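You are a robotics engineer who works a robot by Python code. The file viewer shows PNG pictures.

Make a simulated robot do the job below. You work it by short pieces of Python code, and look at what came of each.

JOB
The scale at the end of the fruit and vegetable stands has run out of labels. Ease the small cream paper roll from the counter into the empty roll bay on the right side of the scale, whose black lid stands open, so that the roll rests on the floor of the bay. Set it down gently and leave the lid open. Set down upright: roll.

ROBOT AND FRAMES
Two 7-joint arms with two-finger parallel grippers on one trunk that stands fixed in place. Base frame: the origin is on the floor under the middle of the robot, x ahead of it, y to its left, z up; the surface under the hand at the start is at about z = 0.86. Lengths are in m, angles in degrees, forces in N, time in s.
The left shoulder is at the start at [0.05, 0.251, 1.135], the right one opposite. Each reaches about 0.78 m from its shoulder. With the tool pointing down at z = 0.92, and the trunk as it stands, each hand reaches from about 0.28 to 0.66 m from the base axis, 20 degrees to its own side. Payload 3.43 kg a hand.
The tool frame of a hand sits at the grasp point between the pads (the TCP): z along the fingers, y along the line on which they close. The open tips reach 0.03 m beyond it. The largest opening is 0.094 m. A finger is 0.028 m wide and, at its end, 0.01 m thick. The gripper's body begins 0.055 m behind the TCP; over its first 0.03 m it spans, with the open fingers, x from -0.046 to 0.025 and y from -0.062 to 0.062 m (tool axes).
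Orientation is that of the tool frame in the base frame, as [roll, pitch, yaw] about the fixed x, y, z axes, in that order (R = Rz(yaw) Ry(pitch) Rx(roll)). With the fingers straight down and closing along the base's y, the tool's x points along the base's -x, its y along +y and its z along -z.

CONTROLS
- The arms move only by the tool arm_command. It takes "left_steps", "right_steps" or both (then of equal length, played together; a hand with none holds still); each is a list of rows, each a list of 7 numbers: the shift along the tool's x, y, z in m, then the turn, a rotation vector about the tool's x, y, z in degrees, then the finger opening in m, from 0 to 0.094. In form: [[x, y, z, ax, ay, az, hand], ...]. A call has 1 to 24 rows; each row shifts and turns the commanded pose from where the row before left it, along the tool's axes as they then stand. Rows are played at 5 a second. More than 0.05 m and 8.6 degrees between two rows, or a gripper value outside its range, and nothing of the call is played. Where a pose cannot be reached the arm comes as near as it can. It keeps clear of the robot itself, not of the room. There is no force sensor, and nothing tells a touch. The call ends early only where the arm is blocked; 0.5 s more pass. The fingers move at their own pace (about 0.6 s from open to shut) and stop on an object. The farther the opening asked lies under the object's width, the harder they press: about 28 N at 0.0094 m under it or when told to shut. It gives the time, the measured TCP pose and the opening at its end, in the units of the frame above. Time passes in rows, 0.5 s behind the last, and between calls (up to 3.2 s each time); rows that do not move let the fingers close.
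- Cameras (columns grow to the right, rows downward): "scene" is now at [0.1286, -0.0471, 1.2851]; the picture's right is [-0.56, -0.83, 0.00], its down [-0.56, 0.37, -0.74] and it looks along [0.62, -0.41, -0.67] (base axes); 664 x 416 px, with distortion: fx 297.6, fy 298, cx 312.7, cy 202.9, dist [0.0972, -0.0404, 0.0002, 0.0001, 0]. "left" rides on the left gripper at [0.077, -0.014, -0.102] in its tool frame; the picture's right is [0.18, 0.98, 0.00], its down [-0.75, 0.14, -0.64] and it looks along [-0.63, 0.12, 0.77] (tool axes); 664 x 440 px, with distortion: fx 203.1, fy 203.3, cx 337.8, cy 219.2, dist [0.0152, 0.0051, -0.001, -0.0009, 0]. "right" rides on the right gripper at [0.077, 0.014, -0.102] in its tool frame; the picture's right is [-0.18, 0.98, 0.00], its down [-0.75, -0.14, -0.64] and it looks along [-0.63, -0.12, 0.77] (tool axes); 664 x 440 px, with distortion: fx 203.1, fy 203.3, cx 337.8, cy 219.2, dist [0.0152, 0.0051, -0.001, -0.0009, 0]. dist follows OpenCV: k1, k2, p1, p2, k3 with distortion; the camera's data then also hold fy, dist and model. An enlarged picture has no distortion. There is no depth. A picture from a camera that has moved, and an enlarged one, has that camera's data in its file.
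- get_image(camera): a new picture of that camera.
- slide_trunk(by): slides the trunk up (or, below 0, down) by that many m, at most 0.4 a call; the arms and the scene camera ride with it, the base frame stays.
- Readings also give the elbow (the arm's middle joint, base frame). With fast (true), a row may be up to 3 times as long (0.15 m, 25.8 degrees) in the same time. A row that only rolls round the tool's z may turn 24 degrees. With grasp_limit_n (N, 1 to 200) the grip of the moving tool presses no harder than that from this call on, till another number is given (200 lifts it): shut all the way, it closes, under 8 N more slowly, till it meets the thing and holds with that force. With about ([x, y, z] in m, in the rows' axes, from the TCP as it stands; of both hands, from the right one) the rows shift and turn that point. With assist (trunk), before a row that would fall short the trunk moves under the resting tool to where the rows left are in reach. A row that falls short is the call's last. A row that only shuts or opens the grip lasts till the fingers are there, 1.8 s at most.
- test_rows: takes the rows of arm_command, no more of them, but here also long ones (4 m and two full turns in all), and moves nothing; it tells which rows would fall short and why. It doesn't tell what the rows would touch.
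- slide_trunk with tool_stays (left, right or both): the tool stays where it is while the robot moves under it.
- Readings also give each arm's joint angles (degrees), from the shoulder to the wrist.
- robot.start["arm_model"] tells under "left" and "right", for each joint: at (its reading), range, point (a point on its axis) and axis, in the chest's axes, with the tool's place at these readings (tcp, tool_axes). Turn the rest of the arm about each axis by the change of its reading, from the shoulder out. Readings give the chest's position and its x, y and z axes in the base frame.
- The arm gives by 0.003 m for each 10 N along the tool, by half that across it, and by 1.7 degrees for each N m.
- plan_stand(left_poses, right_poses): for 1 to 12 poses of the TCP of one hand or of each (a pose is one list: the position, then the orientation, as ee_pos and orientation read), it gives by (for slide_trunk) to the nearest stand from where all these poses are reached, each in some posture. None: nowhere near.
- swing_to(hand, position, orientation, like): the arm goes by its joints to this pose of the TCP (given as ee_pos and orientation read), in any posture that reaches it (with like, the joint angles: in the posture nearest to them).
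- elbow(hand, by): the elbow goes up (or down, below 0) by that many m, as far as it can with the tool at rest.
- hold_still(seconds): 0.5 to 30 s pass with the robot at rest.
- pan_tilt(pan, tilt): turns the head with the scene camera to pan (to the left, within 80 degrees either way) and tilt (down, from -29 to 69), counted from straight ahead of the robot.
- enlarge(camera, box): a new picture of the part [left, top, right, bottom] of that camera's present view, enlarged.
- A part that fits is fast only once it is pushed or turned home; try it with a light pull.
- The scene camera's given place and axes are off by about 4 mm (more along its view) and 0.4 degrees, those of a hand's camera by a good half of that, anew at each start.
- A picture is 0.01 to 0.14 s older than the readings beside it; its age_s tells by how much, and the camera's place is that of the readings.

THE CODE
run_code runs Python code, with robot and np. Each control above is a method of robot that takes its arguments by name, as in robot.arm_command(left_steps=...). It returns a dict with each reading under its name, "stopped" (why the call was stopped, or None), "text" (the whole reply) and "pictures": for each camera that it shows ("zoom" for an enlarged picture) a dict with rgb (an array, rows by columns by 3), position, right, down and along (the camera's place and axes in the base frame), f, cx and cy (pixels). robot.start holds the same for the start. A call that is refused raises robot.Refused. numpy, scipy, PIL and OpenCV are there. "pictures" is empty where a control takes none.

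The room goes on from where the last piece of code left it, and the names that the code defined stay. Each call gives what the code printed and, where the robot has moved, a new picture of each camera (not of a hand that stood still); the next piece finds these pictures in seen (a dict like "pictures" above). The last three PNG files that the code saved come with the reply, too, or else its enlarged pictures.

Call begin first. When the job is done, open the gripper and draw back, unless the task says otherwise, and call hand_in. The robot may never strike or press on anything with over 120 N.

Request:
begin()

```text
The code runs in /workdir/runs/start0.
time_s: 0.0
left_ee_pos: [0.3401, -0.0258, 1.2006]
left_orientation: [179.9, 0.1, 180.0]
left_grip_width: 0.0939
left_joint angles: [116.2, 0.7, -70.1, 79.4, 114.1, -112.8, 88.2]
left_elbow: [0.3121, 0.2375, 1.2714]
right_ee_pos: [0.3459, -0.3797, 1.1677]
right_orientation: [180.0, -0.1, -179.9]
right_grip_width: 0.0939
right_joint angles: [-6.9, 122.9, 28.6, 104.0, -53.0, 98.9, -152.6]
right_elbow: [0.0878, -0.4969, 1.2991]
trunk travel left (down, up): [-0.35, 0.082]
chest position: [0.0002, -0.0001, 1.1348]
chest axes: [[1.0, 0.0, 0.0], [0.0, 1.0, 0.0], [0.0, 0.0, 1.0]]
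head pan, tilt: [-33.8, 42.0]
at 0 s; pictures: scene, right, left
```

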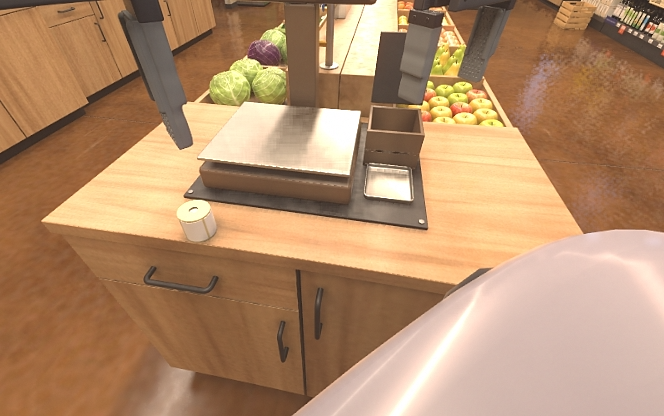

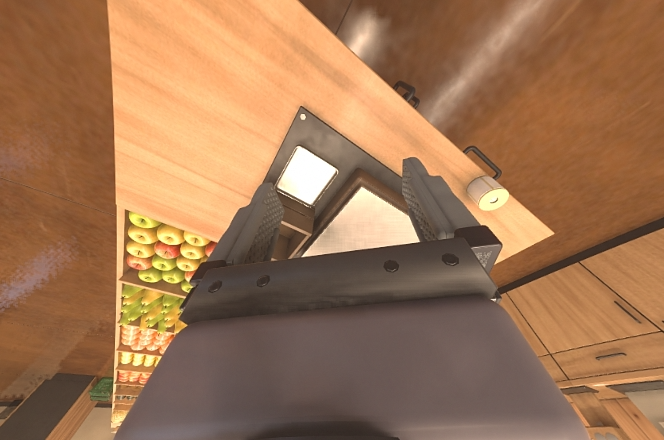

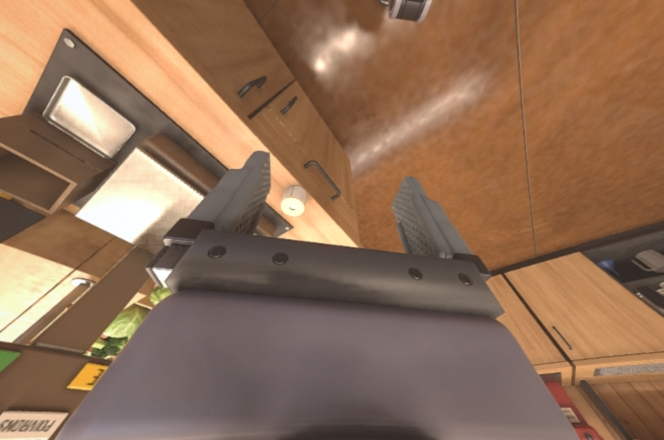

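```python
print(robot.start.keys())
for k,v in robot.start['pictures'].items():
    print(k,{a:b for a,b in v.items() if a!='rgb'})
print(robot.start['arm_model'])
r1=robot.enlarge(camera='scene',box=[340,20,460,140+100])
r2=robot.enlarge(camera='scene',box=[150,180,250,260])
print(r1['text'])
```

```text
dict_keys(['stopped', 'text', 'time_s', 'left_ee_pos', 'left_orientation', 'left_grip_width', 'left_joint angles', 'left_elbow', 'right_ee_pos', 'right_orientation', 'right_grip_width', 'right_joint angles', 'right_elbow', 'trunk travel left (down, up)', 'chest position', 'chest axes', 'head pan, tilt', 'pictures', 'arm_model'])
scene {'position': array([ 0.1286, -0.0471,  1.2851]), 'right': array([-0.5567, -0.8307,  0.    ]), 'down': array([-0.5556,  0.3723, -0.7434]), 'along': array([ 0.6176, -0.4139, -0.6688]), 'f': 297.6, 'cx': 312.7, 'cy': 202.9, 'fy': 298.0, 'dist': array([ 0.0972, -0.0404,  0.0002,  0.0001,  0.    ]), 'model': 'radial', 'age_s': 0.025}
right {'position': array([ 0.2694, -0.3656,  1.2691]), 'right': array([ 1.828e-01,  9.832e-01, -6.000e-04]), 'down': array([ 0.7539, -0.1397,  0.6421]), 'along': array([ 0.6311, -0.1178, -0.7666]), 'f': 203.1, 'cx': 337.8, 'cy': 219.2, 'fy': 203.3, 'dist': array([ 0.0152,  0.0051, -0.001 , -0.0009,  0.    ]), 'model': 'radial', 'age_s': 0.046}
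left {'position': array([ 0.264 , -0.0423,  1.3048]), 'right': array([-1.843e-01,  9.829e-01,  4.000e-04]), 'down': array([0.7547, 0.1412, 0.6407]), 'along': array([ 0.6296,  0.1183, -0.7678]), 'f': 203.1, 'cx': 337.8, 'cy': 219.2, 'fy': 203.3, 'dist': array([ 0.0152,  0.0051, -0.001 , -0.0009,  0.    ]), 'model': 'radial', 'age_s': 0.044}
{'left': {'at': [116.22, 0.73, -70.09, 79.36, 114.12, -112.76, 88.24], 'range': [[-66.0, 170.0], [-23.0, 147.0], [-147.0, 147.0], [2.0, 144.0], [-164.0, 164.0], [-115.0, 115.0], [-172.0, 172.0]], 'point': [[0.05, 0.1867, 0.0], [0.05, 0.2511, 0.0], [0.1301, 0.2523, 0.0394], [0.3142, 0.2361, 0.1377], [0.3349, 0.1549, 0.1809], [0.3405, -0.0256, 0.2567], [0.3405, -0.0256, 0.2017]], 'axis': [[0.0, -1.0, 0.0], [-0.4418, 0.0, 0.8971], [-0.8971, -0.0128, -0.4417], [0.4193, -0.3405, -0.8416], [-0.0284, 0.9217, -0.387], [-0.9995, -0.0307, 0.0], [0.0, 0.0002, 1.0]], 'slides': [False, False, False, False, False, False, False], 'tcp': [0.3405, -0.0256, 0.0667], 'tool_axes': [[-1.0, -0.0001, 0.0], [-0.0001, 1.0, -0.0002], [0.0, -0.0002, -1.0]]}, 'right': {'at': [-6.86, 122.85, 28.56, 104.03, -53.05, 98.87, -152.55], 'range': [[-66.0, 170.0], [-23.0, 147.0], [-147.0, 147.0], [2.0, 144.0], [-164.0, 164.0], [-115.0, 115.0], [-172.0, 172.0]], 'point': [[0.05, -0.1867, 0.0], [0.05, -0.2511, 0.0], [0.0558, -0.3261, 0.0481], [0.0877, -0.496, 0.1662], [0.1742, -0.469, 0.1923], [0.3459, -0.3799, 0.2225], [0.346, -0.3799, 0.1675]], 'axis': [[0.0, -1.0, 0.0], [-0.9928, 0.0, 0.1195], [0.0648, -0.8401, 0.5386], [-0.3865, 0.4765, 0.7897], [0.8769, 0.4552, 0.1545], [-0.4608, 0.8875, 0.0002], [0.0002, 0.0003, -1.0]], 'slides': [False, False, False, False, False, False, False], 'tcp': [0.346, -0.3798, 0.0325], 'tool_axes': [[-1.0, 0.0002, -0.0002], [0.0002, 1.0, 0.0003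], [0.0002, 0.0003, -1.0]]}}
1.94 times; it has an f, cx and cy of its own
at 0 s; pictures: 002_zoom.png, 003_zoom.png
```

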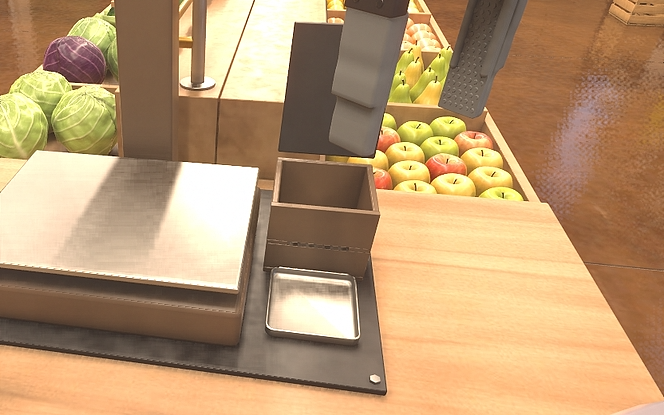

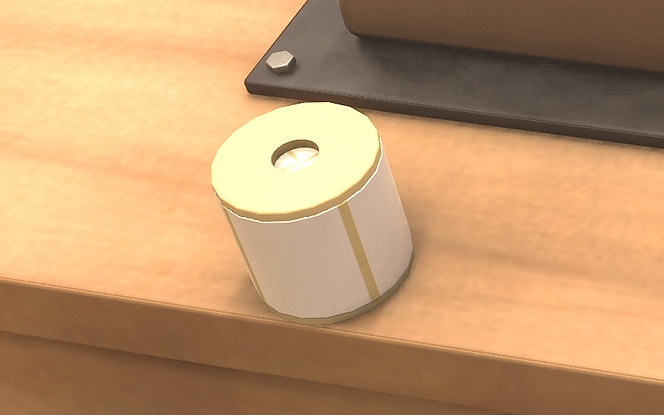

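```python
import cv2
from PIL import Image
from scipy.spatial.transform import Rotation as Rot
def ray(p,u,v):
    K=np.array([[p['f'],0,p['cx']],[0,p.get('fy',p['f']),p['cy']],[0,0,1.]])
    d=p.get('dist',None)
    if d is not None:
        xy=cv2.undistortPoints(np.array([[[u,v]]],float),K,np.array(d,float))[0,0]
    else: xy=[(u-p['cx'])/p['f'],(v-p['cy'])/K[1,1]]
    r=np.array(p['right'])*xy[0]+np.array(p['down'])*xy[1]+np.array(p['along'])
    return np.array(p['position']),r/np.linalg.norm(r)
def onz(p,u,v,z):
    o,r=ray(p,u,v); return o+r*(z-o[2])/r[2]
def tri(*obs):
    A=np.zeros((3,3));b=np.zeros(3);rs=[]
    for p,u,v in obs:
        o,r=ray(p,u,v);M=np.eye(3)-np.outer(r,r);A+=M;b+=M@o;rs.append((o,M))
    x=np.linalg.solve(A,b)
    return x,[round(float(np.linalg.norm(M@(x-o))),4) for o,M in rs]
def proj(p,X):
    d=np.array(X)-np.array(p['position'])
    x,y,z=d@np.array(p['right']),d@np.array(p['down']),d@np.array(p['along'])
    K=np.array([[p['f'],0,p['cx']],[0,p.get('fy',p['f']),p['cy']],[0,0,1.]])
    dist=np.array(p.get('dist',np.zeros(5)),float)
    return cv2.projectPoints(np.array([[x,y,z]],float),np.zeros(3),np.zeros(3),K,dist)[0][0,0]
np.set_printoptions(precision=4,suppress=True)
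S0=robot.start['pictures']
zb=r1['pictures']['zoom'];zr=r2['pictures']['zoom']
print({a:b for a,b in zb.items() if a!='rgb'})
print('roll top',tri((zr,295,155),(S0['right'],494,200),(S0['left'],292.5,208)))
print('bolt FR',tri((zb,375,379),(S0['right'],303,117),(S0['left'],69,43)))
print('bolt FL',tri((zr,281,61),(S0['left'],287,228)))
zl=robot.enlarge(camera='left',box=[0,60,180,240])['pictures']['zoom']
zrr=robot.enlarge(camera='right',box=[240,130,360,270])['pictures']['zoom']
```

```text
{'position': array([ 0.1286, -0.0471,  1.2851]), 'right': array([-0.5567, -0.8307,  0.    ]), 'down': array([-0.5556,  0.3723, -0.7434]), 'along': array([ 0.6176, -0.4139, -0.6688]), 'f': 576.2, 'cx': 166.7, 'cy': 343.4, 'age_s': 0.025}
roll top (array([ 0.567 , -0.0915,  0.9189]), [0.0035, 0.0009, 0.0029])
bolt FR (array([ 0.347 , -0.443 ,  0.8786]), [0.002, 0.0026, 0.0028])
bolt FL (array([ 0.6568, -0.1065,  0.8935]), [0.0031, 0.0031])
at 0 s; pictures: 004_zoom.png, 005_zoom.png
```

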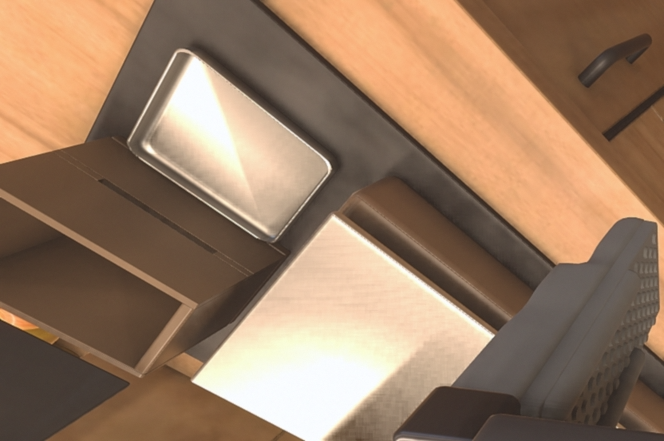

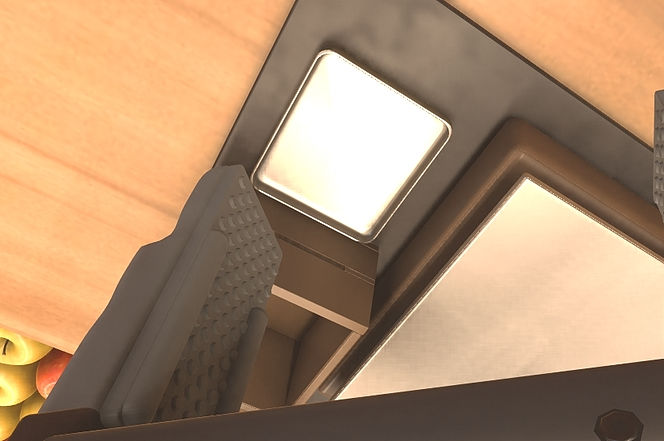

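```python
FL,e=tri((zb,272,204),(zl,196,305),(zrr,366,332));print(FL,e)
BL,e=tri((zb,277,157),(zl,138,376));print(BL,e)
z=FL[2]
for n,uv in dict(FL=(272,204),FR=(379,214),BR=(372,164),BL=(277,157)).items(): print(n,onz(zb,*uv,z))
print('base FL',tri((zb,263,268),(zl,289,252),(zrr,378,247)))
print('lid BL', tri((zb,279,150),(zl,131,383)))
for uv in [(295,155),(211,175),(381,140),(320,103),(280,215)]: print(onz(zr,*uv,0.919))
for uv in [(320,323),(412,255)]: print(onz(zr,*uv,0.87),onz(zr,*uv,0.86))
```

```text
[ 0.5487 -0.4733  0.9687] [0.0018, 0.002, 0.0012]
[ 0.6138 -0.5348  0.985 ] [0.001, 0.001]
FL [ 0.5494 -0.4714  0.9687]
FR [ 0.4673 -0.5537  0.9687]
BR [ 0.557  -0.6445  0.9687]
BL [ 0.6389 -0.5593  0.9687]
base FL (array([ 0.5457, -0.4714,  0.883 ]), [0.0031, 0.0022, 0.0012])
lid BL (array([ 0.6203, -0.5423,  0.9885]), [0.0003, 0.0003])
[ 0.5687 -0.0882  0.919 ]
[ 0.5747 -0.0616  0.919 ]
[ 0.5596 -0.1154  0.919 ]
[ 0.5905 -0.1041  0.919 ]
[ 0.5428 -0.0751  0.919 ]
[ 0.538  -0.0743  0.87  ] [ 0.5479 -0.075   0.86  ]
[ 0.5512 -0.1125  0.87  ] [ 0.5614 -0.1141  0.86  ]
at 0 s; pictures: none, as the robot has not moved
```

```python
r=robot.pan_tilt(pan=-33,tilt=15)
print(r['text'])
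sUp=robot.get_image(camera='scene')['pictures']['scene']
```

```text
time_s: 1.3
left_ee_pos: [0.3401, -0.0258, 1.2006]
left_orientation: [179.9, 0.1, 180.0]
left_grip_width: 0.0939
left_joint angles: [116.2, 0.7, -70.1, 79.4, 114.1, -112.8, 88.2]
left_elbow: [0.3121, 0.2375, 1.2714]
right_ee_pos: [0.3459, -0.3797, 1.1677]
right_orientation: [180.0, -0.1, -179.9]
right_grip_width: 0.0939
right_joint angles: [-6.9, 122.9, 28.6, 104.0, -53.0, 98.9, -152.6]
right_elbow: [0.0878, -0.4969, 1.2991]
trunk travel left (down, up): [-0.35, 0.082]
chest position: [0.0002, -0.0001, 1.1348]
chest axes: [[1.0, 0.0, 0.0], [0.0, 1.0, 0.0], [0.0, 0.0, 1.0]]
head pan, tilt: [-33.1, 15.1]
at 1 s; pictures: scene
```

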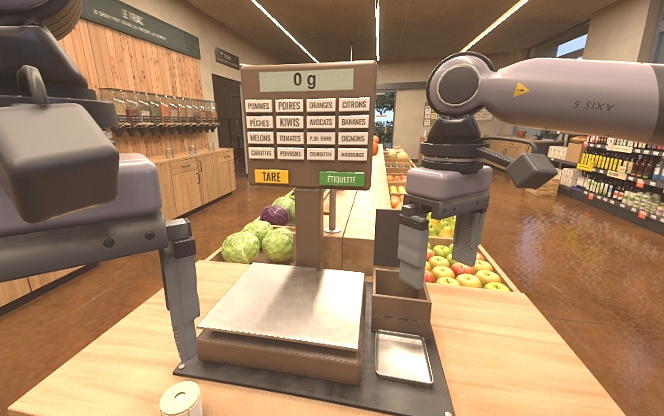

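```python
T,e=tri((sUp,271,177),(S0['left'],87,377));print('tare',T,e)
W=np.array([0.7071,-0.7071,0]);U=np.array([-0.7071,-0.7071,0])
def onplane(p,u,v,P0,n):
    o,r=ray(p,u,v);return o+r*((P0-o)@n)/(r@n)
for uv in [(370,190),(377,62),(248,187)]: 
    X=onplane(sUp,*uv,T,W);print(X,X@U,X@W)
print('bay',FL@U,FL@W)
def Rtool(yaw,tilt):
    # fingers down, leaning forward by tilt in heading yaw; camera on near side
    R0=np.array([[-1,0,0],[0,1,0],[0,0,-1.]])
    return Rot.from_euler('z',yaw,degrees=True).as_matrix()@Rot.from_euler('y',-tilt,degrees=True).as_matrix()@R0
print(Rtool(0,20))
state={}
def upd(r):
    for k in ('left','right'):
        state[k]=(np.array(r[k+'_ee_pos']),Rot.from_euler('xyz',r[k+'_orientation'],degrees=True).as_matrix(),r[k+'_grip_width'])
upd(robot.start)
cmd={k:[state[k][0].copy(),state[k][1].copy(),0.094] for k in state}
def mkrows(p0,R0,p1,R1,g,step=0.03,astep=6,nmin=1):
    rv=Rot.from_matrix(R0.T@R1).as_rotvec()
    n=int(max(nmin,np.ceil(np.linalg.norm(p1-p0)/step),np.ceil(np.degrees(np.linalg.norm(rv))/astep)))
    rows=[];R=R0.copy()
    for i in range(n):
        d=R.T@((p1-p0)/n)
        rows.append([*map(float,d),*map(float,np.degrees(rv/n)),float(g)])
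        R=R@Rot.from_rotvec(rv/n).as_matrix()
    return rows
def test(h,p,R,g=None):
    p0,R0,_=state[h]
    rows=mkrows(p0,R0,np.array(p,float),R,cmd[h][2] if g is None else g)
    return robot.test_rows(**{h+'_steps':rows})['text']
print(test('right',[0.47,-0.47,1.15],Rtool(-45,15)))
def eul(R): return list(map(float,Rot.from_matrix(R).as_euler('xyz',degrees=True)))
for t in (0,5,10,15,20):
    print(t,robot.plan_stand(right_poses=[[0.553,-0.557,0.95]+eul(Rtool(-45,t)),[0.553,-0.557,1.06]+eul(Rtool(-45,t)),[0.567,-0.09,0.9]+eul(Rtool(0,t))])['text'])
```

```text
tare [ 0.6116 -0.2727  1.2339] [0.0015, 0.0015]
[ 0.4902 -0.3941  1.2199] -0.06795500185017302 0.62529926609673
[ 0.4908 -0.3935  1.4107] -0.06880910270000455 0.6252992660967301
[ 0.6428 -0.2415  1.2154] -0.28376528858703 0.62529926609673
bay -0.053306663704630865 0.7226546020455027
[[-0.9397  0.      0.342 ]
 [ 0.      1.      0.    ]
 [-0.342   0.     -0.9397]]
every row is in reach
0 by: None
5 by: None
10 by: None
15 by: 0.0
20 by: 0.0
at 1 s; pictures: scene
```

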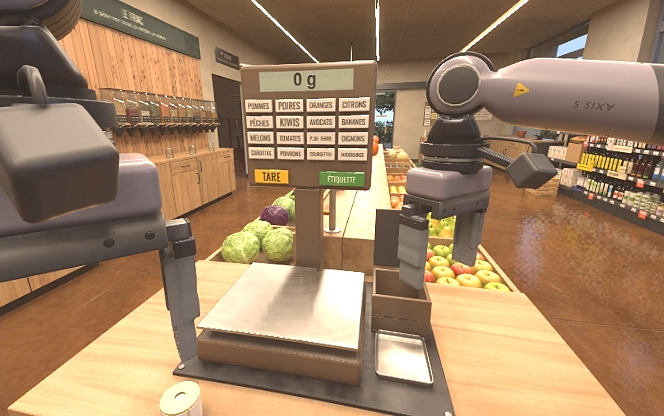

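```python
za=robot.enlarge(camera='left',box=[0,300,180,440])['pictures']['zoom']
zc=robot.enlarge(camera='scene',box=[230,110,390,210])['pictures']['zoom']
```

```text
at 1 s; pictures: 016_zoom.png, 017_zoom.png
```

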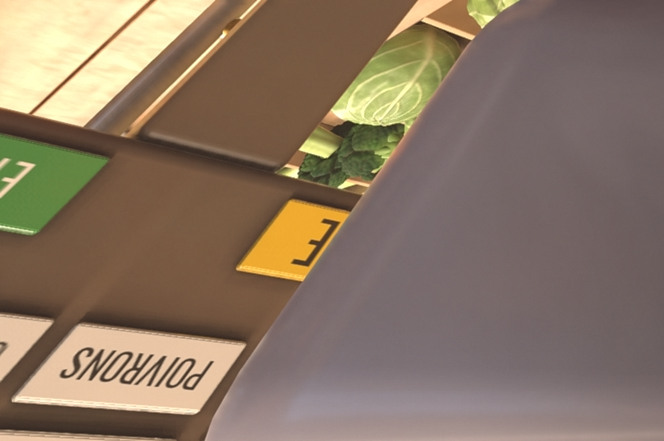

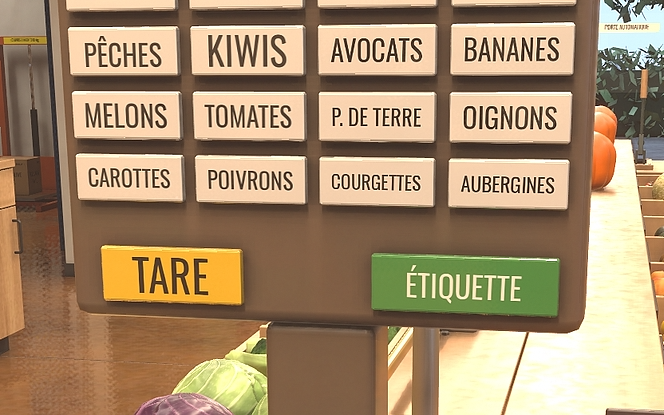

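```python
for a,b in [((243,304),(291,199)),((241,250),(237,269)),((372,310),(110,158)),((305,205),(54,323)),((196,202),(246,343))]:
    X,e=tri((zc,*a),(za,*b));print(X,e,X@U,X@W)
T=X
for uv in [(370,190),(377,62),(248,187)]: 
    X=onplane(sUp,*uv,T,W);print(X,X@U,X@W)
```

```text
[ 0.772  -0.3943  1.1816] [0.0017, 0.0017] -0.26707831901241436 0.8247197372067412
[ 0.7712 -0.3934  1.2139] [0.0016, 0.0016] -0.2671043394581216 0.8234994551352348
[ 0.7157 -0.4478  1.182 ] [0.0014, 0.0014] -0.1894777520535392 0.8227186068736893
[ 0.6926 -0.3894  1.2482] [0.0015, 0.0015] -0.21436702696146634 0.7650626356773755
[ 0.7781 -0.369   1.2422] [0.0019, 0.0019] -0.28928745180749404 0.8111072015790516
[ 0.6235 -0.5236  1.1791] -0.07062945666706759 0.8111072015790517
[ 0.6243 -0.5228  1.442 ] -0.07180647999929275 0.8111072015790516
[ 0.8338 -0.3133  1.1729] -0.3680343156759215 0.8111072015790516
at 1 s; pictures: none, as the robot has not moved
```

```python
def move(h,p,R=None,g=None,step=0.03,astep=6,nmin=1,check=True,**kw):
    p=np.array(p,float)
    p0,R0,g0=cmd[h]
    if R is None:R=R0
    if g is None:g=g0
    rows=mkrows(p0,R0,p,R,g,step,astep,nmin)
    for i in range(0,len(rows),24):
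        ch=rows[i:i+24]
        if check:
            t=robot.test_rows(**{h+'_steps':ch})['text']
            if 'every row is in reach' not in t:
                print('NOT MOVED',t);return None
        r=robot.arm_command(**{h+'_steps':ch},**kw)
        upd(r)
        pp,RR=cmd[h][0].copy(),cmd[h][1].copy()
        for row in ch:
            pp=pp+RR@np.array(row[:3]);RR=RR@Rot.from_rotvec(np.radians(row[3:6])).as_matrix()
        cmd[h]=[pp,RR,g]
        if r['stopped']:
            print('STOPPED',r['text']);cmd[h]=[state[h][0].copy(),state[h][1].copy(),g];return r
    print(h,r[h+'_ee_pos'],r[h+'_orientation'],r[h+'_grip_width'],'err',state[h][0]-p,'j',r[h+'_joint angles'],'elb',r[h+'_elbow'],'chest',r['chest position'])
    return r
robot.pan_tilt(pan=-38,tilt=35)
r=move('right',[0.46,-0.47,1.15],Rtool(-45,20))
A=r['pictures']
```

```text
right [0.4605, -0.4702, 1.1498] [-180.0, 19.9, 134.9] 0.0939 err [ 0.0005 -0.0002 -0.0002] j [-18.1, 131.0, 21.1, 88.3, -68.5, 78.8, -120.8] elb [0.1304, -0.4681, 1.3196] chest [0.0001, 0.0, 1.1348]
at 5 s; pictures: scene, right
```

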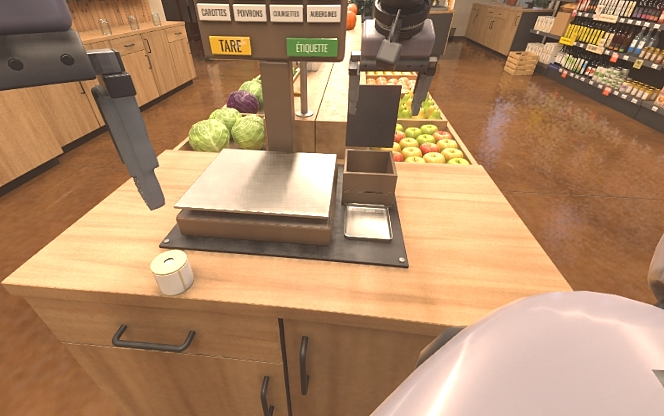

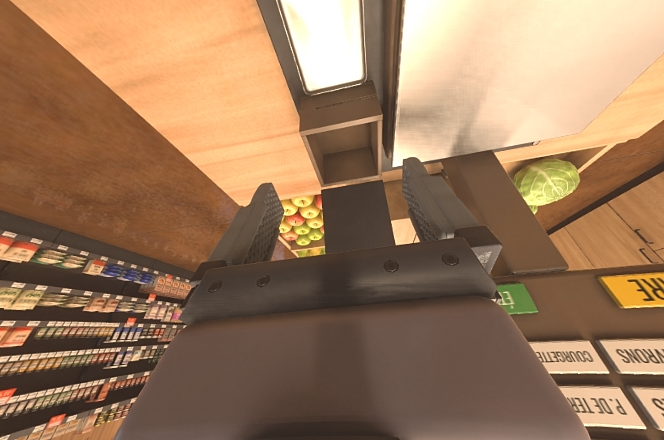

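```python
zA=robot.enlarge(camera='right',box=[270,85,420,205])['pictures']['zoom']
zS=robot.enlarge(camera='scene',box=[310,135,430,215])['pictures']['zoom']
```

```text
at 5 s; pictures: 022_zoom.png, 023_zoom.png
```

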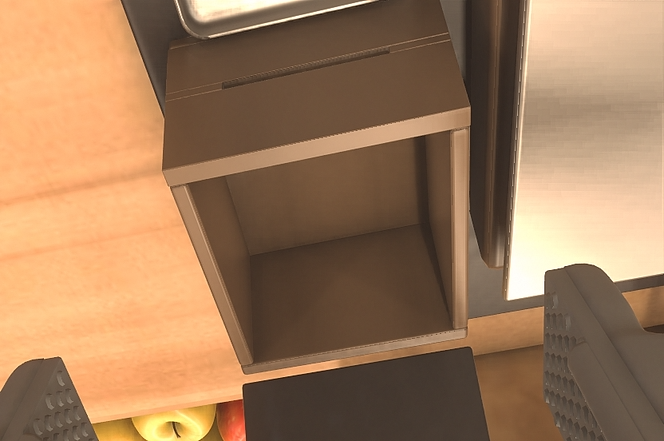

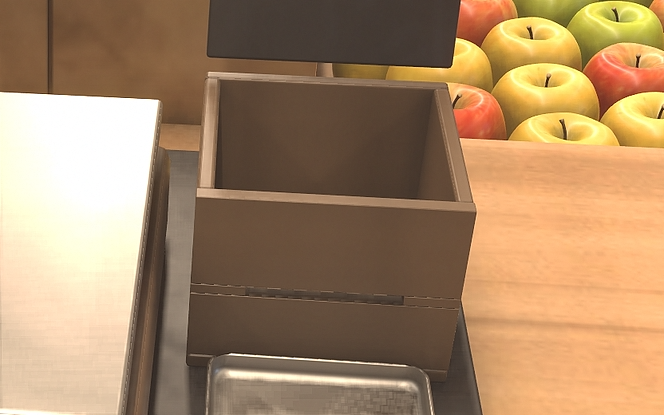

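```python
def uw(X): return np.array([X@U,X@W,X[2]])
C={}
for n,a,b in [('FL',(196,197),(470,107)),('FR',(476,211),(163,171)),('BL',(207,72),(467,336)),('BR',(447,84),(243,374)),('lidL',(207,57),(471,347)),('lidR',(452,68),(243,385)),('baseFR',(446,381),(170,41)),('slotL',(246,289),(390,49)),('slotR',(404,299),(222,86))]:
    X,e=tri((zS,*a),(zA,*b));C[n]=X;print(n,X,e,uw(X))
for n,a,b in [('FL',(272,204),(470,107)),('FR',(379,214),(163,171)),('BL',(277,157),(467,336)),('BR',(372,164),(243,374))]:
    X,e=tri((zb,*a),(zA,*b));print(n,X,e,uw(X))
X,e=tri((zA,470,107),(zl,196,305),(zrr,366,332));print('hands FL',X,e,uw(X))
X,e=tri((zA,467,336),(zl,138,376));print('hands BL',X,e,uw(X))
zt=np.mean([C[k][2] for k in ('FL','FR','BL','BR')])
for uv in [(453,329),(254,363),(451,130),(186,183)]: print('inner',uw(onz(zA,*uv,zt)))
Pb=onz(zA,453,329,zt)
for uv in [(418,224),(250,255)]: print('floor',uw(onplane(zA,*uv,Pb,W)))
for a,b in [((360,86),(389,252)),((401,86),(325,255))]: print('lid',uw(onplane(A['scene'],*a,C['lidL'],W)))
```

```text
FL [ 0.5539 -0.477   0.9622] [0.001, 0.001] [-0.0544  0.729   0.9622]
FR [ 0.47   -0.5601  0.9641] [0.0006, 0.0006] [0.0637 0.7283 0.9641]
BL [ 0.6386 -0.5627  0.9664] [0.0012, 0.0012] [-0.0536  0.8494  0.9664]
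BR [ 0.5558 -0.644   0.9675] [0.0002, 0.0002] [0.0624 0.8484 0.9675]
lidL [ 0.6377 -0.5612  0.9751] [0.0012, 0.0012] [-0.0541  0.8478  0.9751]
lidR [ 0.5535 -0.6418  0.9773] [0.0009, 0.0009] [0.0624 0.8452 0.9773]
baseFR [ 0.47   -0.5609  0.8737] [0.0009, 0.0009] [0.0643 0.729  0.8737]
slotL [ 0.5355 -0.4934  0.9176] [0.0004, 0.0004] [-0.0298  0.7276  0.9176]
slotR [ 0.4866 -0.5429  0.9176] [0.0003, 0.0003] [0.0398 0.728  0.9176]
FL [ 0.552  -0.4757  0.9657] [0.0012, 0.0012] [-0.0539  0.7267  0.9657]
FR [ 0.4699 -0.558   0.9662] [0.0002, 0.0002] [0.0623 0.7269 0.9662]
BL [ 0.6389 -0.562   0.967 ] [0.002, 0.002] [-0.0544  0.8492  0.967 ]
BR [ 0.5536 -0.6399  0.9712] [0.0001, 0.0001] [0.061  0.8439 0.9712]
hands FL [ 0.5482 -0.4744  0.9691] [0.0007, 0.0016, 0.0013] [-0.0522  0.7231  0.9691]
hands BL [ 0.6318 -0.5597  0.9707] [0.001, 0.001] [-0.051   0.8426  0.9707]
inner [-0.0458  0.8434  0.9651]
inner [0.0553 0.8441 0.9651]
inner [-0.0459  0.7344  0.9651]
inner [0.056  0.7346 0.9651]
floor [-0.0392  0.8434  0.8869]
floor [0.0553 0.8434 0.887 ]
Traceback (most recent call last):
  File "code10", line 14, in <module>
    for a,b in [((360,86),(389,252)),((401,86),(325,255))]: print('lid',uw(onplane(A['scene'],*a,C['lidL'],W)))
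                                                                                   ~^^^^^^^^^
KeyError: 'scene'
at 5 s; pictures: none, as the robot has not moved
```

```python
print(test('left',[0.42,0.19,1.10],Rtool(-55,25)))
r=move('left',[0.42,0.19,1.10],Rtool(-55,25))
```

```text
every row is in reach
left [0.4194, 0.1885, 1.1002] [179.9, 25.1, 124.7] 0.0939 err [-0.0006 -0.0015  0.0002] j [97.0, 55.1, -70.8, 114.4, 101.6, -85.8, 6.9] elb [0.2337, 0.4829, 1.166] chest [-0.0004, -0.0, 1.136]
at 7 s; pictures: scene, left
```

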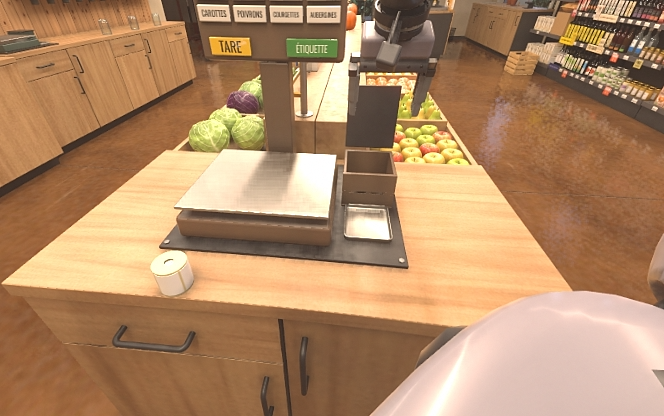

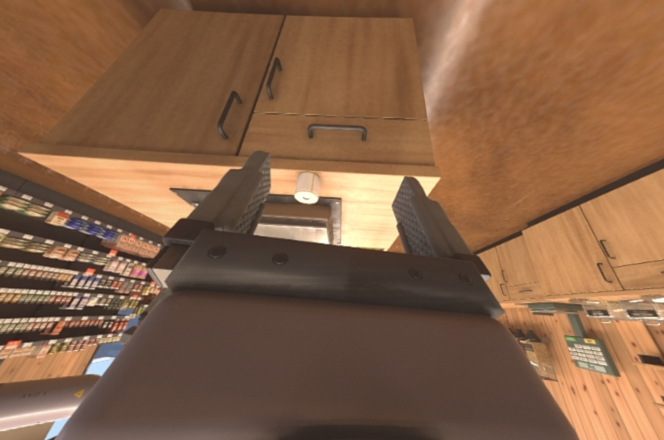

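```python
zL=robot.enlarge(camera='left',box=[267,158,347,218])['pictures']['zoom']
TILT=16
for yaw in (-15,0,10):
    print(yaw,test('right',[0.567,-0.09,0.91],Rtool(yaw,TILT)))
r=move('right',[0.45,-0.30,1.12],Rtool(-25,TILT))
r=move('right',[0.55,-0.09,1.02],Rtool(-5,TILT))
B=r['pictures']['right']
```

```text
-15 right hand would fall short: row 11, 12, 13, 14, 15, 16 (row 11: joint 1, 2 at its end (1 is at the shoulder); short by 0.008 m and 0.0 degrees; another posture of the arm reaches the last pose; with assist the robot looks for a place from which the rows are in reach)
0 right hand would fall short: row 12, 13, 14, 15, 16 (row 12: joint 1, 2 at its end (1 is at the shoulder); short by 0.025 m and 2.0 degrees; another posture of the arm reaches the last pose; with assist the robot looks for a place from which the rows are in reach)
10 right hand would fall short: row 12, 13, 14, 15, 16 (row 12: joint 1, 2 at its end (1 is at the shoulder); short by 0.019 m and 2.0 degrees; another posture of the arm reaches the last pose; with assist the robot looks for a place from which the rows are in reach)
right [0.4497, -0.3, 1.1185] [-179.9, 16.2, 154.7] 0.0939 err [-0.0003  0.     -0.0015] j [-28.1, 136.6, 40.1, 104.5, -65.6, 75.9, -112.7] elb [0.1701, -0.4476, 1.3239] chest [0.0005, -0.0, 1.1349]
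NOT MOVED right hand would fall short: row 6, 7, 8, 9 (row 6: joint 1, 2 at its end (1 is at the shoulder); short by 0.019 m and 1.0 degrees; another posture of the arm reaches the last pose; with assist the robot looks for a place from which the rows are in reach)
Traceback (most recent call last):
  File "code12", line 8, in <module>
    B=r['pictures']['right']
      ~^^^^^^^^^^^^
TypeError: 'NoneType' object is not subscriptable
at 9 s; pictures: scene, right, 028_zoom.png
```

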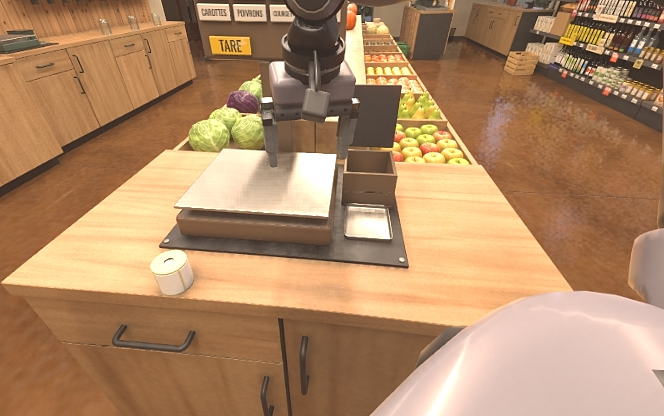

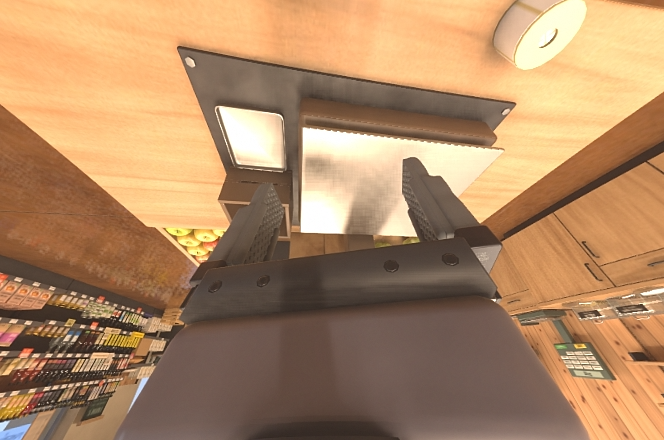

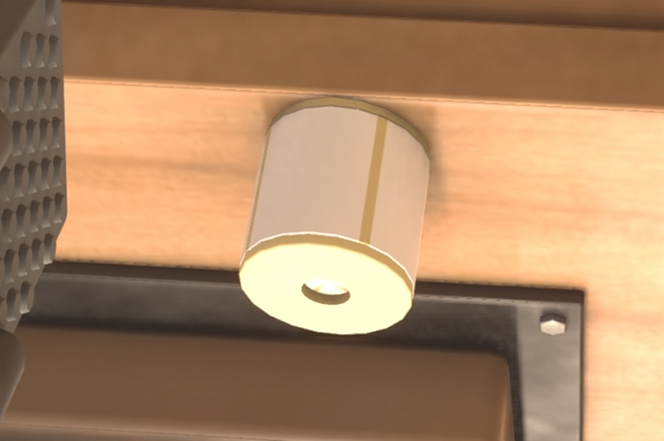

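```python
from scipy.optimize import least_squares
AM=robot.start['arm_model']
def fk(h,q,chest=np.array([0,0,1.135])):
    m=AM[h];R=np.eye(3);t=np.zeros(3);pts=[]
    for i in range(7):
        a=np.array(m['axis'][i],float);a/=np.linalg.norm(a);p=np.array(m['point'][i])
        pts.append(R@p+t+chest)
        Ri=Rot.from_rotvec(a*np.radians(q[i]-m['at'][i])).as_matrix()
        t=R@(p-Ri@p)+t;R=R@Ri
    return R@np.array(m['tcp'])+t+chest,R@np.array(m['tool_axes']).T,pts
q=[-28.1, 136.6, 40.1, 104.5, -65.6, 75.9, -112.7]
p,R,pts=fk('right',q);print(p,eul(R),pts[3])
def ik(h,p,R,q0,chest=np.array([0,0,1.135]),w=1e-5):
    rg=np.array(AM[h]['range'])
    def f(q):
        pp,RR,_=fk(h,q,chest)
        return np.r_[pp-p,0.2*Rot.from_matrix(R.T@RR).as_rotvec(),w*(q-q0)]
    s=least_squares(f,np.clip(q0,rg[:,0]+1e-3,rg[:,1]-1e-3),bounds=(rg[:,0],rg[:,1]),x_scale=30,max_nfev=60)
    return s.x,np.linalg.norm(s.fun[:6]),np.min(np.minimum(s.x-rg[:,0],rg[:,1]-s.x))
rng=np.random.default_rng(0);rg=np.array(AM['right']['range'])
for name,p,R in [('roll',[0.567,-0.09,0.91],Rtool(-5,TILT)),('bay',[0.554,-0.56,0.93],Rtool(-45,TILT))]:
    print(name);out=[]
    for i in range(30):
        q,e,mg=ik('right',np.array(p),R,rng.uniform(rg[:,0],rg[:,1]),w=1e-6)
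        if e<1e-3: out.append((mg,q))
    for mg,q in sorted(out,key=lambda a:a[1][0]): print(np.round(q),round(mg),fk('right',q)[2][3])
```

```text
[ 0.4496 -0.2997  1.1185] [-179.9593035961799, 16.037859287285908, 154.61920183305085] [ 0.1696 -0.4463  1.3264]
roll
[  53.   -2.  -31.   73.   16. -106.   36.] 9 [ 0.2969 -0.2286  0.969 ]
[  58.    4.  -42.   73.   29. -103.   44.] 12 [ 0.3094 -0.2589  0.9878]
[ 65.  10. -56.  73.  43. -98.  52.] 17 [ 0.3221 -0.2868  1.0178]
[ 69.  13. -65.  73.  51. -93.  56.] 22 [ 0.3286 -0.2995  1.0398]
[ 70.  13. -65.  73.  51. -93.  56.] 22 [ 0.3289 -0.3001  1.041 ]
[ 80.  16. -82.  73.  65. -84.  61.] 31 [ 0.3378 -0.3132  1.0865]
[  87.   16.  -93.   73. -106.   78. -116.] 37 [ 0.3409 -0.3147  1.1162]
[  90.   16.  -99.   73. -102.   75. -115.] 39 [ 0.3418 -0.3131  1.1329]
[  90.   16.  -99.   73. -102.   74. -115.] 39 [ 0.3419 -0.313   1.1333]
[ 104.   11. -123.   73.  -82.   59. -115.] 24 [ 0.3392 -0.289   1.1978]
[ 112.    4. -139.   73.  -65.   49. -119.] 8 [ 0.3311 -0.2568  1.2349]
[ 112.    4. -139.   73.  115.  -49.   61.] 8 [ 0.331  -0.2564  1.235 ]
bay
[-65. 134.  26.  54. 123. -55.  39.] 1 [ 0.2526 -0.4575  1.2082]
[-63. 140.  13.  54. 138. -50.  34.] 3 [ 0.2639 -0.4394  1.2234]
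[-62. 147.  -2.  54. 156. -47.  27.] 0 [ 0.2785 -0.4152  1.2343]
[ 56.  32.   4.  54.   9. -99.  20.] 16 [ 0.2703 -0.4111  1.013 ]
[ 58.  26.  16.  54.  -5. -99.  13.] 16 [ 0.2849 -0.3858  1.0097]
[ 60.  45. -26.  54.  38. -93.  33.] 22 [ 0.245  -0.4571  1.0423]
[ 61.  47. -30.  54.  41. -92.  34.] 23 [ 0.2425 -0.4617  1.0478]
[ 69.  53. -52.  54.  57. -86.  39.] 29 [ 0.2342 -0.4784  1.0764]
[ 74.  55. -63.  54.  64. -83.  41.] 32 [ 0.2319 -0.4835  1.0912]
[  77.   55.  -69.   54. -112.   81. -138.] 34 [ 0.2309 -0.4858  1.1   ]
[ 79.   5.  74.  54. 112.  81. 169.] 3 [ 0.3406 -0.2962  1.0844]
[ 83.  56. -81.  54.  74. -78.  43.] 37 [ 0.2305 -0.4878  1.115 ]
[ 88.  56. -91.  54.  80. -75.  44.] 40 [ 0.2309 -0.4883  1.1282]
[ 88.   4.  92.  54.  94.  72. 167.] 5 [ 0.3455 -0.2911  1.1262]
[ 89.   4.  93.  54. -87. -72. -13.] 27 [ 0.3455 -0.2913  1.127 ]
[ 90.   4.  94.  54.  91.  71. 167.] 5 [ 0.3456 -0.2914  1.131 ]
[102.   8. 120.  54.  64.  58. 170.] 2 [ 0.3383 -0.3084  1.1861]
[ 102.   54. -120.   54.  -83.   66. -136.] 27 [ 0.2359 -0.4825  1.165 ]
[ 102.   54. -120.   54.   97.  -66.   44.] 27 [ 0.2361 -0.4823  1.1651]
[ 103.    8.  122.   54. -119.  -56.   -9.] 25 [ 0.3368 -0.3114  1.1906]
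[ 104.   54. -124.   54.  -81.   65. -136.] 23 [ 0.2373 -0.4807  1.1704]
[105.   9. 126.  54.  56.  55. 172.] 0 [ 0.3344 -0.3161  1.1975]
[ 109.   51. -136.   54.  108.  -61.   43.] 11 [ 0.2421 -0.4737  1.1855]
[ 110.   50. -140.   54.  111.  -60.   42.] 7 [ 0.2442 -0.4706  1.191 ]
at 9 s; pictures: none, as the robot has not moved
```

```python
qn=np.array([-28.1, 136.6, 40.1, 104.5, -65.6, 75.9, -112.7])
for P,yw in [([0.45,-0.30,1.12],-25),([0.36,-0.38,1.12],-25),([0.33,-0.45,1.12],-35)]:
    R=Rtool(yw,TILT)
    qa,e,mg=ik('right',np.array(P),R,qn);print('from',np.round(qa),e,mg)
    qb,e,mg=ik('right',np.array(P),R,np.array([95,55,-90,100,-100,80,-125.]));print('to',np.round(qb),e,mg)
    for s in np.linspace(0,1,7):
        p,RR,pts=fk('right',qa+(qb-qa)*s);print('  ',p,'W',round(p@W,3),'elb',pts[3],'wr',pts[5],RR[:,2])
```

```text
from [ -28.  137.   40.  104.  -65.   76. -113.] 3.782896977815408e-08 10.472181298225763
to [ 111.   55.  -85.  104.  -88.  105. -107.] 1.1313980103299471e-06 10.45452190739077
   [ 0.45 -0.3   1.12] W 0.53 elb [ 0.1693 -0.4465  1.3263] wr [ 0.4024 -0.2779  1.3026] [ 0.2498 -0.1165 -0.9613]
   [ 0.4098 -0.4299  1.149 ] W 0.594 elb [ 0.0829 -0.4974  1.3001] wr [ 0.3541 -0.4029  1.3286] [ 0.2926 -0.1423 -0.9456]
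   [ 0.3713 -0.4915  1.12  ] W 0.61 elb [ 0.038  -0.5322  1.2342] wr [ 0.3149 -0.486   1.3013] [ 0.2959 -0.0292 -0.9548]
   [ 0.3728 -0.482   1.0737] W 0.604 elb [ 0.0493 -0.5481  1.1637] wr [ 0.3202 -0.5075  1.2545] [ 0.2762  0.1343 -0.9517]
   [ 0.404  -0.4235  1.0541] W 0.585 elb [ 0.1057 -0.544   1.125 ] wr [ 0.3613 -0.4662  1.2342] [ 0.2244  0.225  -0.9482]
   [ 0.4349 -0.3517  1.0728] W 0.556 elb [ 0.1763 -0.5214  1.1397] wr [ 0.3986 -0.3797  1.2572] [ 0.19    0.1471 -0.9707]
   [ 0.45 -0.3   1.12] W 0.53 elb [ 0.2242 -0.483   1.2052] wr [ 0.4024 -0.278   1.3026] [ 0.2498 -0.1165 -0.9613]
from [  -6.  112.   30.  120.  -74.   90. -117.] 9.90710063514702e-06 24.400238337134
to [ 112.   77.  -79.  120.  -84.  110. -113.] 1.3442641179045168e-06 4.86270054419937
   [ 0.36 -0.38  1.12] W 0.523 elb [ 0.0807 -0.523   1.254 ] wr [ 0.3124 -0.3579  1.3026] [ 0.2498 -0.1165 -0.9613]
   [ 0.3406 -0.4185  1.1176] W 0.537 elb [ 0.0487 -0.5356  1.2248] wr [ 0.2923 -0.4005  1.3004] [ 0.2535 -0.0952 -0.9626]
   [ 0.3301 -0.4338  1.1058] W 0.54 elb [ 0.0382 -0.5442  1.1894] wr [ 0.282  -0.4264  1.2894] [ 0.2527 -0.0391 -0.9667]
   [ 0.3315 -0.4295  1.0945] W 0.538 elb [ 0.0484 -0.5485  1.159 ] wr [ 0.2842 -0.4326  1.2785] [ 0.2479  0.016  -0.9686]
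   [ 0.3409 -0.413   1.0915] W 0.533 elb [ 0.0734 -0.5484  1.1432] wr [ 0.2952 -0.4198  1.2758] [ 0.2402  0.0352 -0.9701]
   [ 0.3522 -0.3936  1.1001] W 0.527 elb [ 0.1036 -0.5444  1.1472] wr [ 0.3069 -0.3925  1.2847] [ 0.2378 -0.0062 -0.9713]
   [ 0.36 -0.38  1.12] W 0.523 elb [ 0.1279 -0.5368  1.1712] wr [ 0.3124 -0.3579  1.3026] [ 0.2498 -0.1165 -0.9613]
from [  21.  125.   -8.  118.  -67.   79. -125.] 4.7679726976558266e-06 21.997468225605033
to [ 111.   88.  -75.  118.  -87.  114. -117.] 1.3950430672251831e-06 0.8410852672606524
   [ 0.33 -0.45  1.12] W 0.552 elb [ 0.0087 -0.4965  1.2997] wr [ 0.287  -0.42    1.3026] [ 0.2258 -0.1581 -0.9613]
   [ 0.3082 -0.475   1.1137] W 0.554 elb [-0.0152 -0.5151  1.2577] wr [ 0.2639 -0.453   1.2971] [ 0.2324 -0.1161 -0.9657]
   [ 0.2976 -0.4844  1.1013] W 0.553 elb [-0.0205 -0.5298  1.2147] wr [ 0.2533 -0.472   1.2856] [ 0.2331 -0.0654 -0.9702]
   [ 0.2985 -0.4819  1.0912] W 0.552 elb [-0.0088 -0.5405  1.1778] wr [ 0.255  -0.4767  1.276 ] [ 0.2285 -0.0278 -0.9731]
   [ 0.3074 -0.4723  1.0891] W 0.551 elb [ 0.0156 -0.5469  1.1528] wr [ 0.2652 -0.468   1.2743] [ 0.2215 -0.0229 -0.9749]
   [ 0.3195 -0.4604  1.0985] W 0.551 elb [ 0.0466 -0.5493  1.1434] wr [ 0.2779 -0.4481  1.2834] [ 0.2184 -0.0648 -0.9737]
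   [ 0.33 -0.45  1.12] W 0.552 elb [ 0.0773 -0.5478  1.1509] wr [ 0.287  -0.42    1.3026] [ 0.2258 -0.1581 -0.9613]
at 9 s; pictures: none, as the robot has not moved
```

```python
r=move('right',[0.37,-0.37,1.11],Rtool(-25,TILT))
P=np.array([0.39,-0.34,1.09]);R=Rtool(-20,TILT)
qb,e,mg=ik('right',P,R,np.array([100,60,-85,110,-92,100,-112.]));print(qb,e,mg)
r=robot.swing_to(hand='right',position=list(map(float,P)),orientation=eul(R),like=list(map(float,qb)))
print(r['text']);upd(r);cmd['right']=[P.copy(),R.copy(),0.094]
print(test('right',[0.567,-0.09,0.91],Rtool(-5,TILT)))
print(test('right',[0.554,-0.56,0.93],Rtool(-45,TILT)))
print(test('right',[0.554,-0.56,1.04],Rtool(-45,TILT)))
```

```text
right [0.3726, -0.3695, 1.1092] [179.7, 16.1, 154.7] 0.0939 err [ 0.0026  0.0005 -0.0008] j [-9.7, 115.5, 29.9, 119.3, -73.4, 85.7, -115.5] elb [0.0905, -0.5175, 1.268] chest [0.0007, 0.0001, 1.1349]
[ 106.2111   70.4963  -79.5107  119.5564  -87.5202  103.9432 -111.8441] 4.977484699865734e-07 11.056757471540138
time_s: 14.6
left_ee_pos: [0.4194, 0.1888, 1.1002]
left_orientation: [-180.0, 25.1, 124.7]
left_grip_width: 0.0939
left_joint angles: [90.9, 55.4, -67.7, 116.3, 97.9, -85.4, 7.3]
left_elbow: [0.2353, 0.4863, 1.1698]
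right_ee_pos: [0.3902, -0.3399, 1.0901]
right_orientation: [-179.9, 16.1, 160.2]
right_grip_width: 0.0939
right_joint angles: [75.6, 67.3, -48.4, 121.8, -96.0, 111.7, -112.1]
right_elbow: [0.1785, -0.5201, 1.14]
trunk travel left (down, up): [-0.35, 0.082]
chest position: [0.0005, 0.0005, 1.1582]
chest axes: [[1.0, 0.0, 0.0001], [0.0, 1.0, 0.0], [-0.0001, 0.0, 1.0]]
head pan, tilt: [-38.0, 34.9]
every row is in reach
every row is in reach
every row is in reach
at 15 s; pictures: scene, right
```

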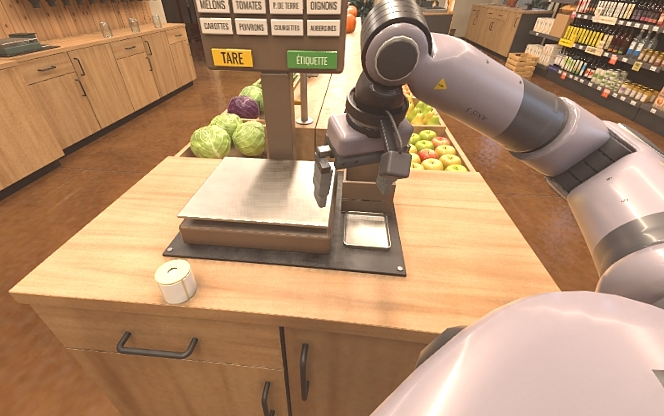

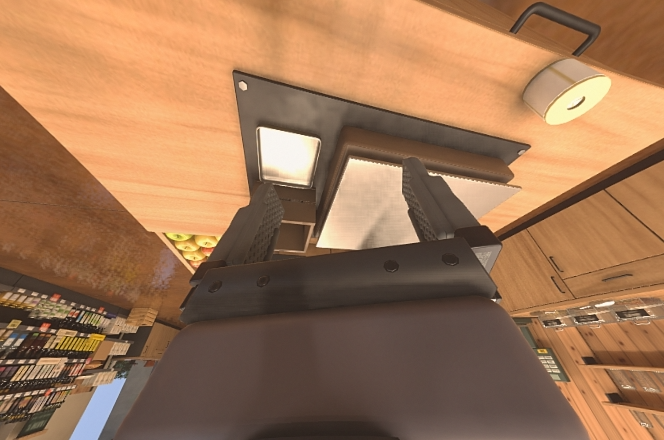

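```python
r=move('right',[0.545,-0.09,1.0],Rtool(-5,TILT))
B=r['pictures']['right']
uv=proj(B,[0.567,-0.09,0.90]);print(uv)
zB=robot.enlarge(camera='right',box=[int(uv[0]-75),max(0,int(uv[1]-50)),int(uv[0]+75),int(uv[1]+50)])['pictures']['zoom']
```

```text
right [0.5439, -0.0895, 0.9996] [179.9, 15.8, 174.8] 0.0939 err [-0.0011  0.0005 -0.0004] j [86.5, 18.1, -78.6, 80.3, -109.6, 93.0, -114.9] elb [0.3388, -0.3248, 1.1362] chest [-0.0002, -0.0006, 1.1499]
Traceback (most recent call last):
  File "code16", line 3, in <module>
    B=r['pictures']['right']
      ~~~~~~~~~~~~~^^^^^^^^^
KeyError: 'right'
at 17 s; pictures: scene, right
```

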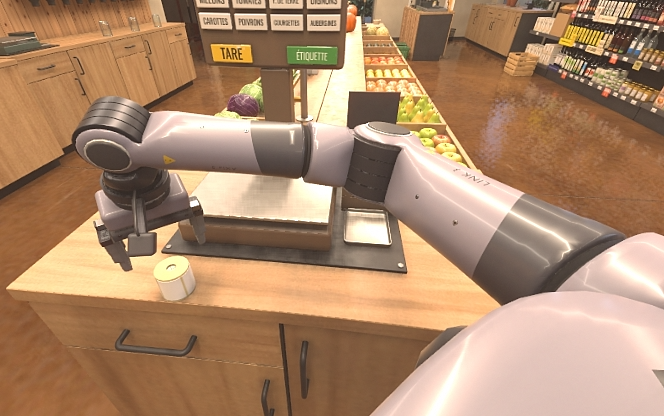

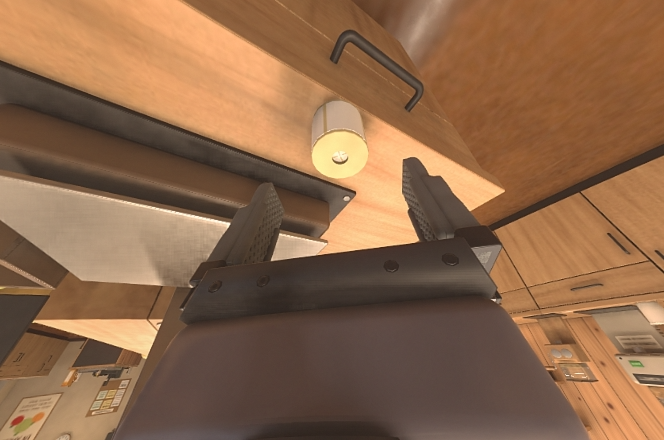

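```python
B=seen['right']
zB=robot.enlarge(camera='right',box=[265,90,415,190])['pictures']['zoom']
zS2=robot.enlarge(camera='scene',box=[120,240,230,310])['pictures']['zoom']
zL2=robot.enlarge(camera='left',box=[250,155,370,235])['pictures']['zoom']
```

```text
at 17 s; pictures: 046_zoom.png, 047_zoom.png, 048_zoom.png
```

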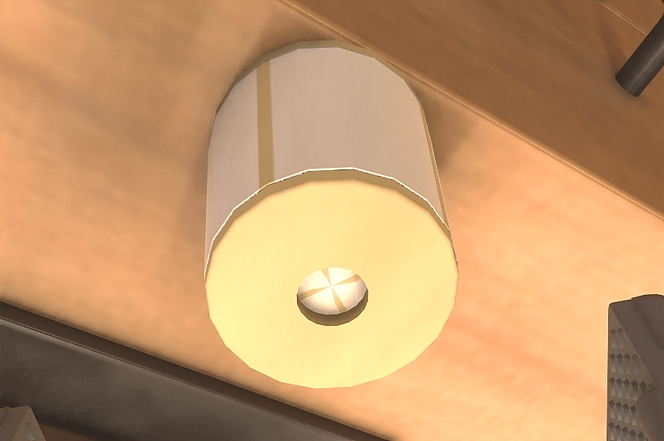

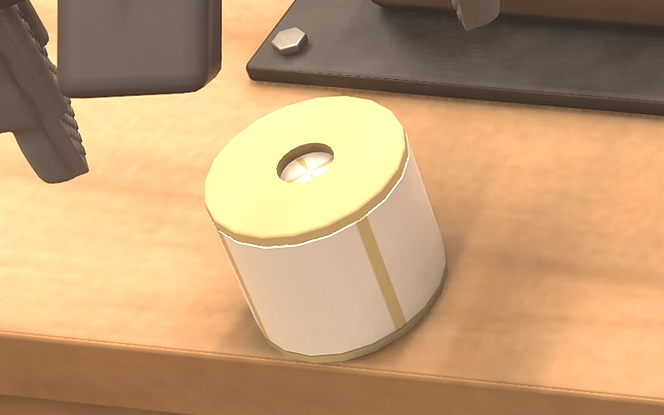

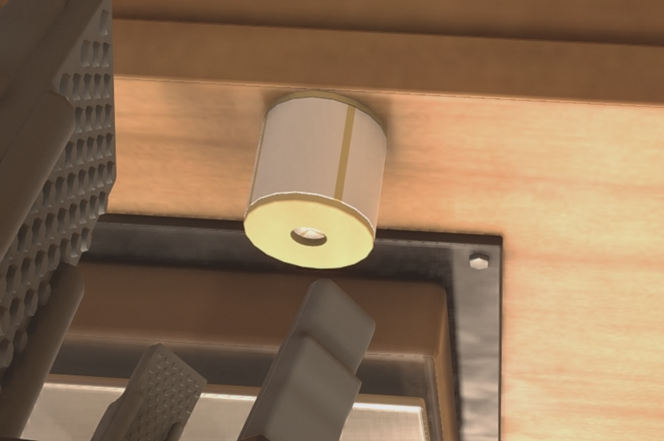

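```python
top,e=tri((zB,332.5,296),(zS2,305,163),(zL2,309,236.5),(zL,326,291));print(top,e)
print(tri((zB,332.5,296),(zL2,309,236.5)),tri((zB,332.5,296),(zS2,305,163)))
pts=np.array([onz(zB,*uv,top[2]) for uv in [(206,282),(458,272),(330,388),(330,180),(240,358),(420,355)]])
print(np.linalg.norm(pts-top,axis=1))
def circfit(P):
    A=np.c_[2*P[:,0],2*P[:,1],np.ones(len(P))];b=(P[:,:2]**2).sum(1)
    s=np.linalg.lstsq(A,b,rcond=None)[0];return s[:2],np.sqrt(s[2]+s[0]**2+s[1]**2)
c,rad=circfit(pts);print(c,rad)
print('stripe bottom',tri((zB,264,62),(zS2,400,325)),'stripe top',tri((zB,266,184),(zS2,363,220)))
print('bolt',tri((zS2,289,38),(zL2,478,263),(B,346.5,198.5)))
def overlay(p,curves,fn,scale=1):
    im=np.ascontiguousarray(p['rgb']).copy()
    for cv_,col in curves:
        for X in cv_:
            u,v=proj(p,X)
            if 0<=u<im.shape[1] and 0<=v<im.shape[0]: cv2.circle(im,(int(round(u)),int(round(v))),1,col,-1)
    Image.fromarray(im).save(fn)
def circ(c,r,z,n=60): return [np.array([c[0]+r*np.cos(a),c[1]+r*np.sin(a),z]) for a in np.linspace(0,2*np.pi,n)]
overlay(zB,[(circ(c,rad,top[2]),(255,0,0)),(circ(c,rad,top[2]-0.05),(0,0,255))],'o1.png')
overlay(zL2,[(circ(c,rad,top[2]),(255,0,0)),(circ(c,rad,top[2]-0.05),(0,0,255))],'o2.png')
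```

```text
[ 0.5668 -0.0894  0.9177] [0.0029, 0.0018, 0.0018, 0.0028]
(array([ 0.5689, -0.0907,  0.9161]), [0.0021, 0.0021]) (array([ 0.5703, -0.0896,  0.9172]), [0.001, 0.001])
[0.027  0.0266 0.0309 0.0236 0.0295 0.0296]
[ 0.5703 -0.0905] 0.027192852510100014
stripe bottom (array([ 0.5449, -0.096 ,  0.8632]), [0.0007, 0.0007]) stripe top (array([ 0.5455, -0.0965,  0.9097]), [0.0009, 0.0009])
bolt (array([ 0.6816, -0.1071,  0.8728]), [0.0017, 0.003, 0.0015])
at 17 s; pictures: o1.png, o2.png
```

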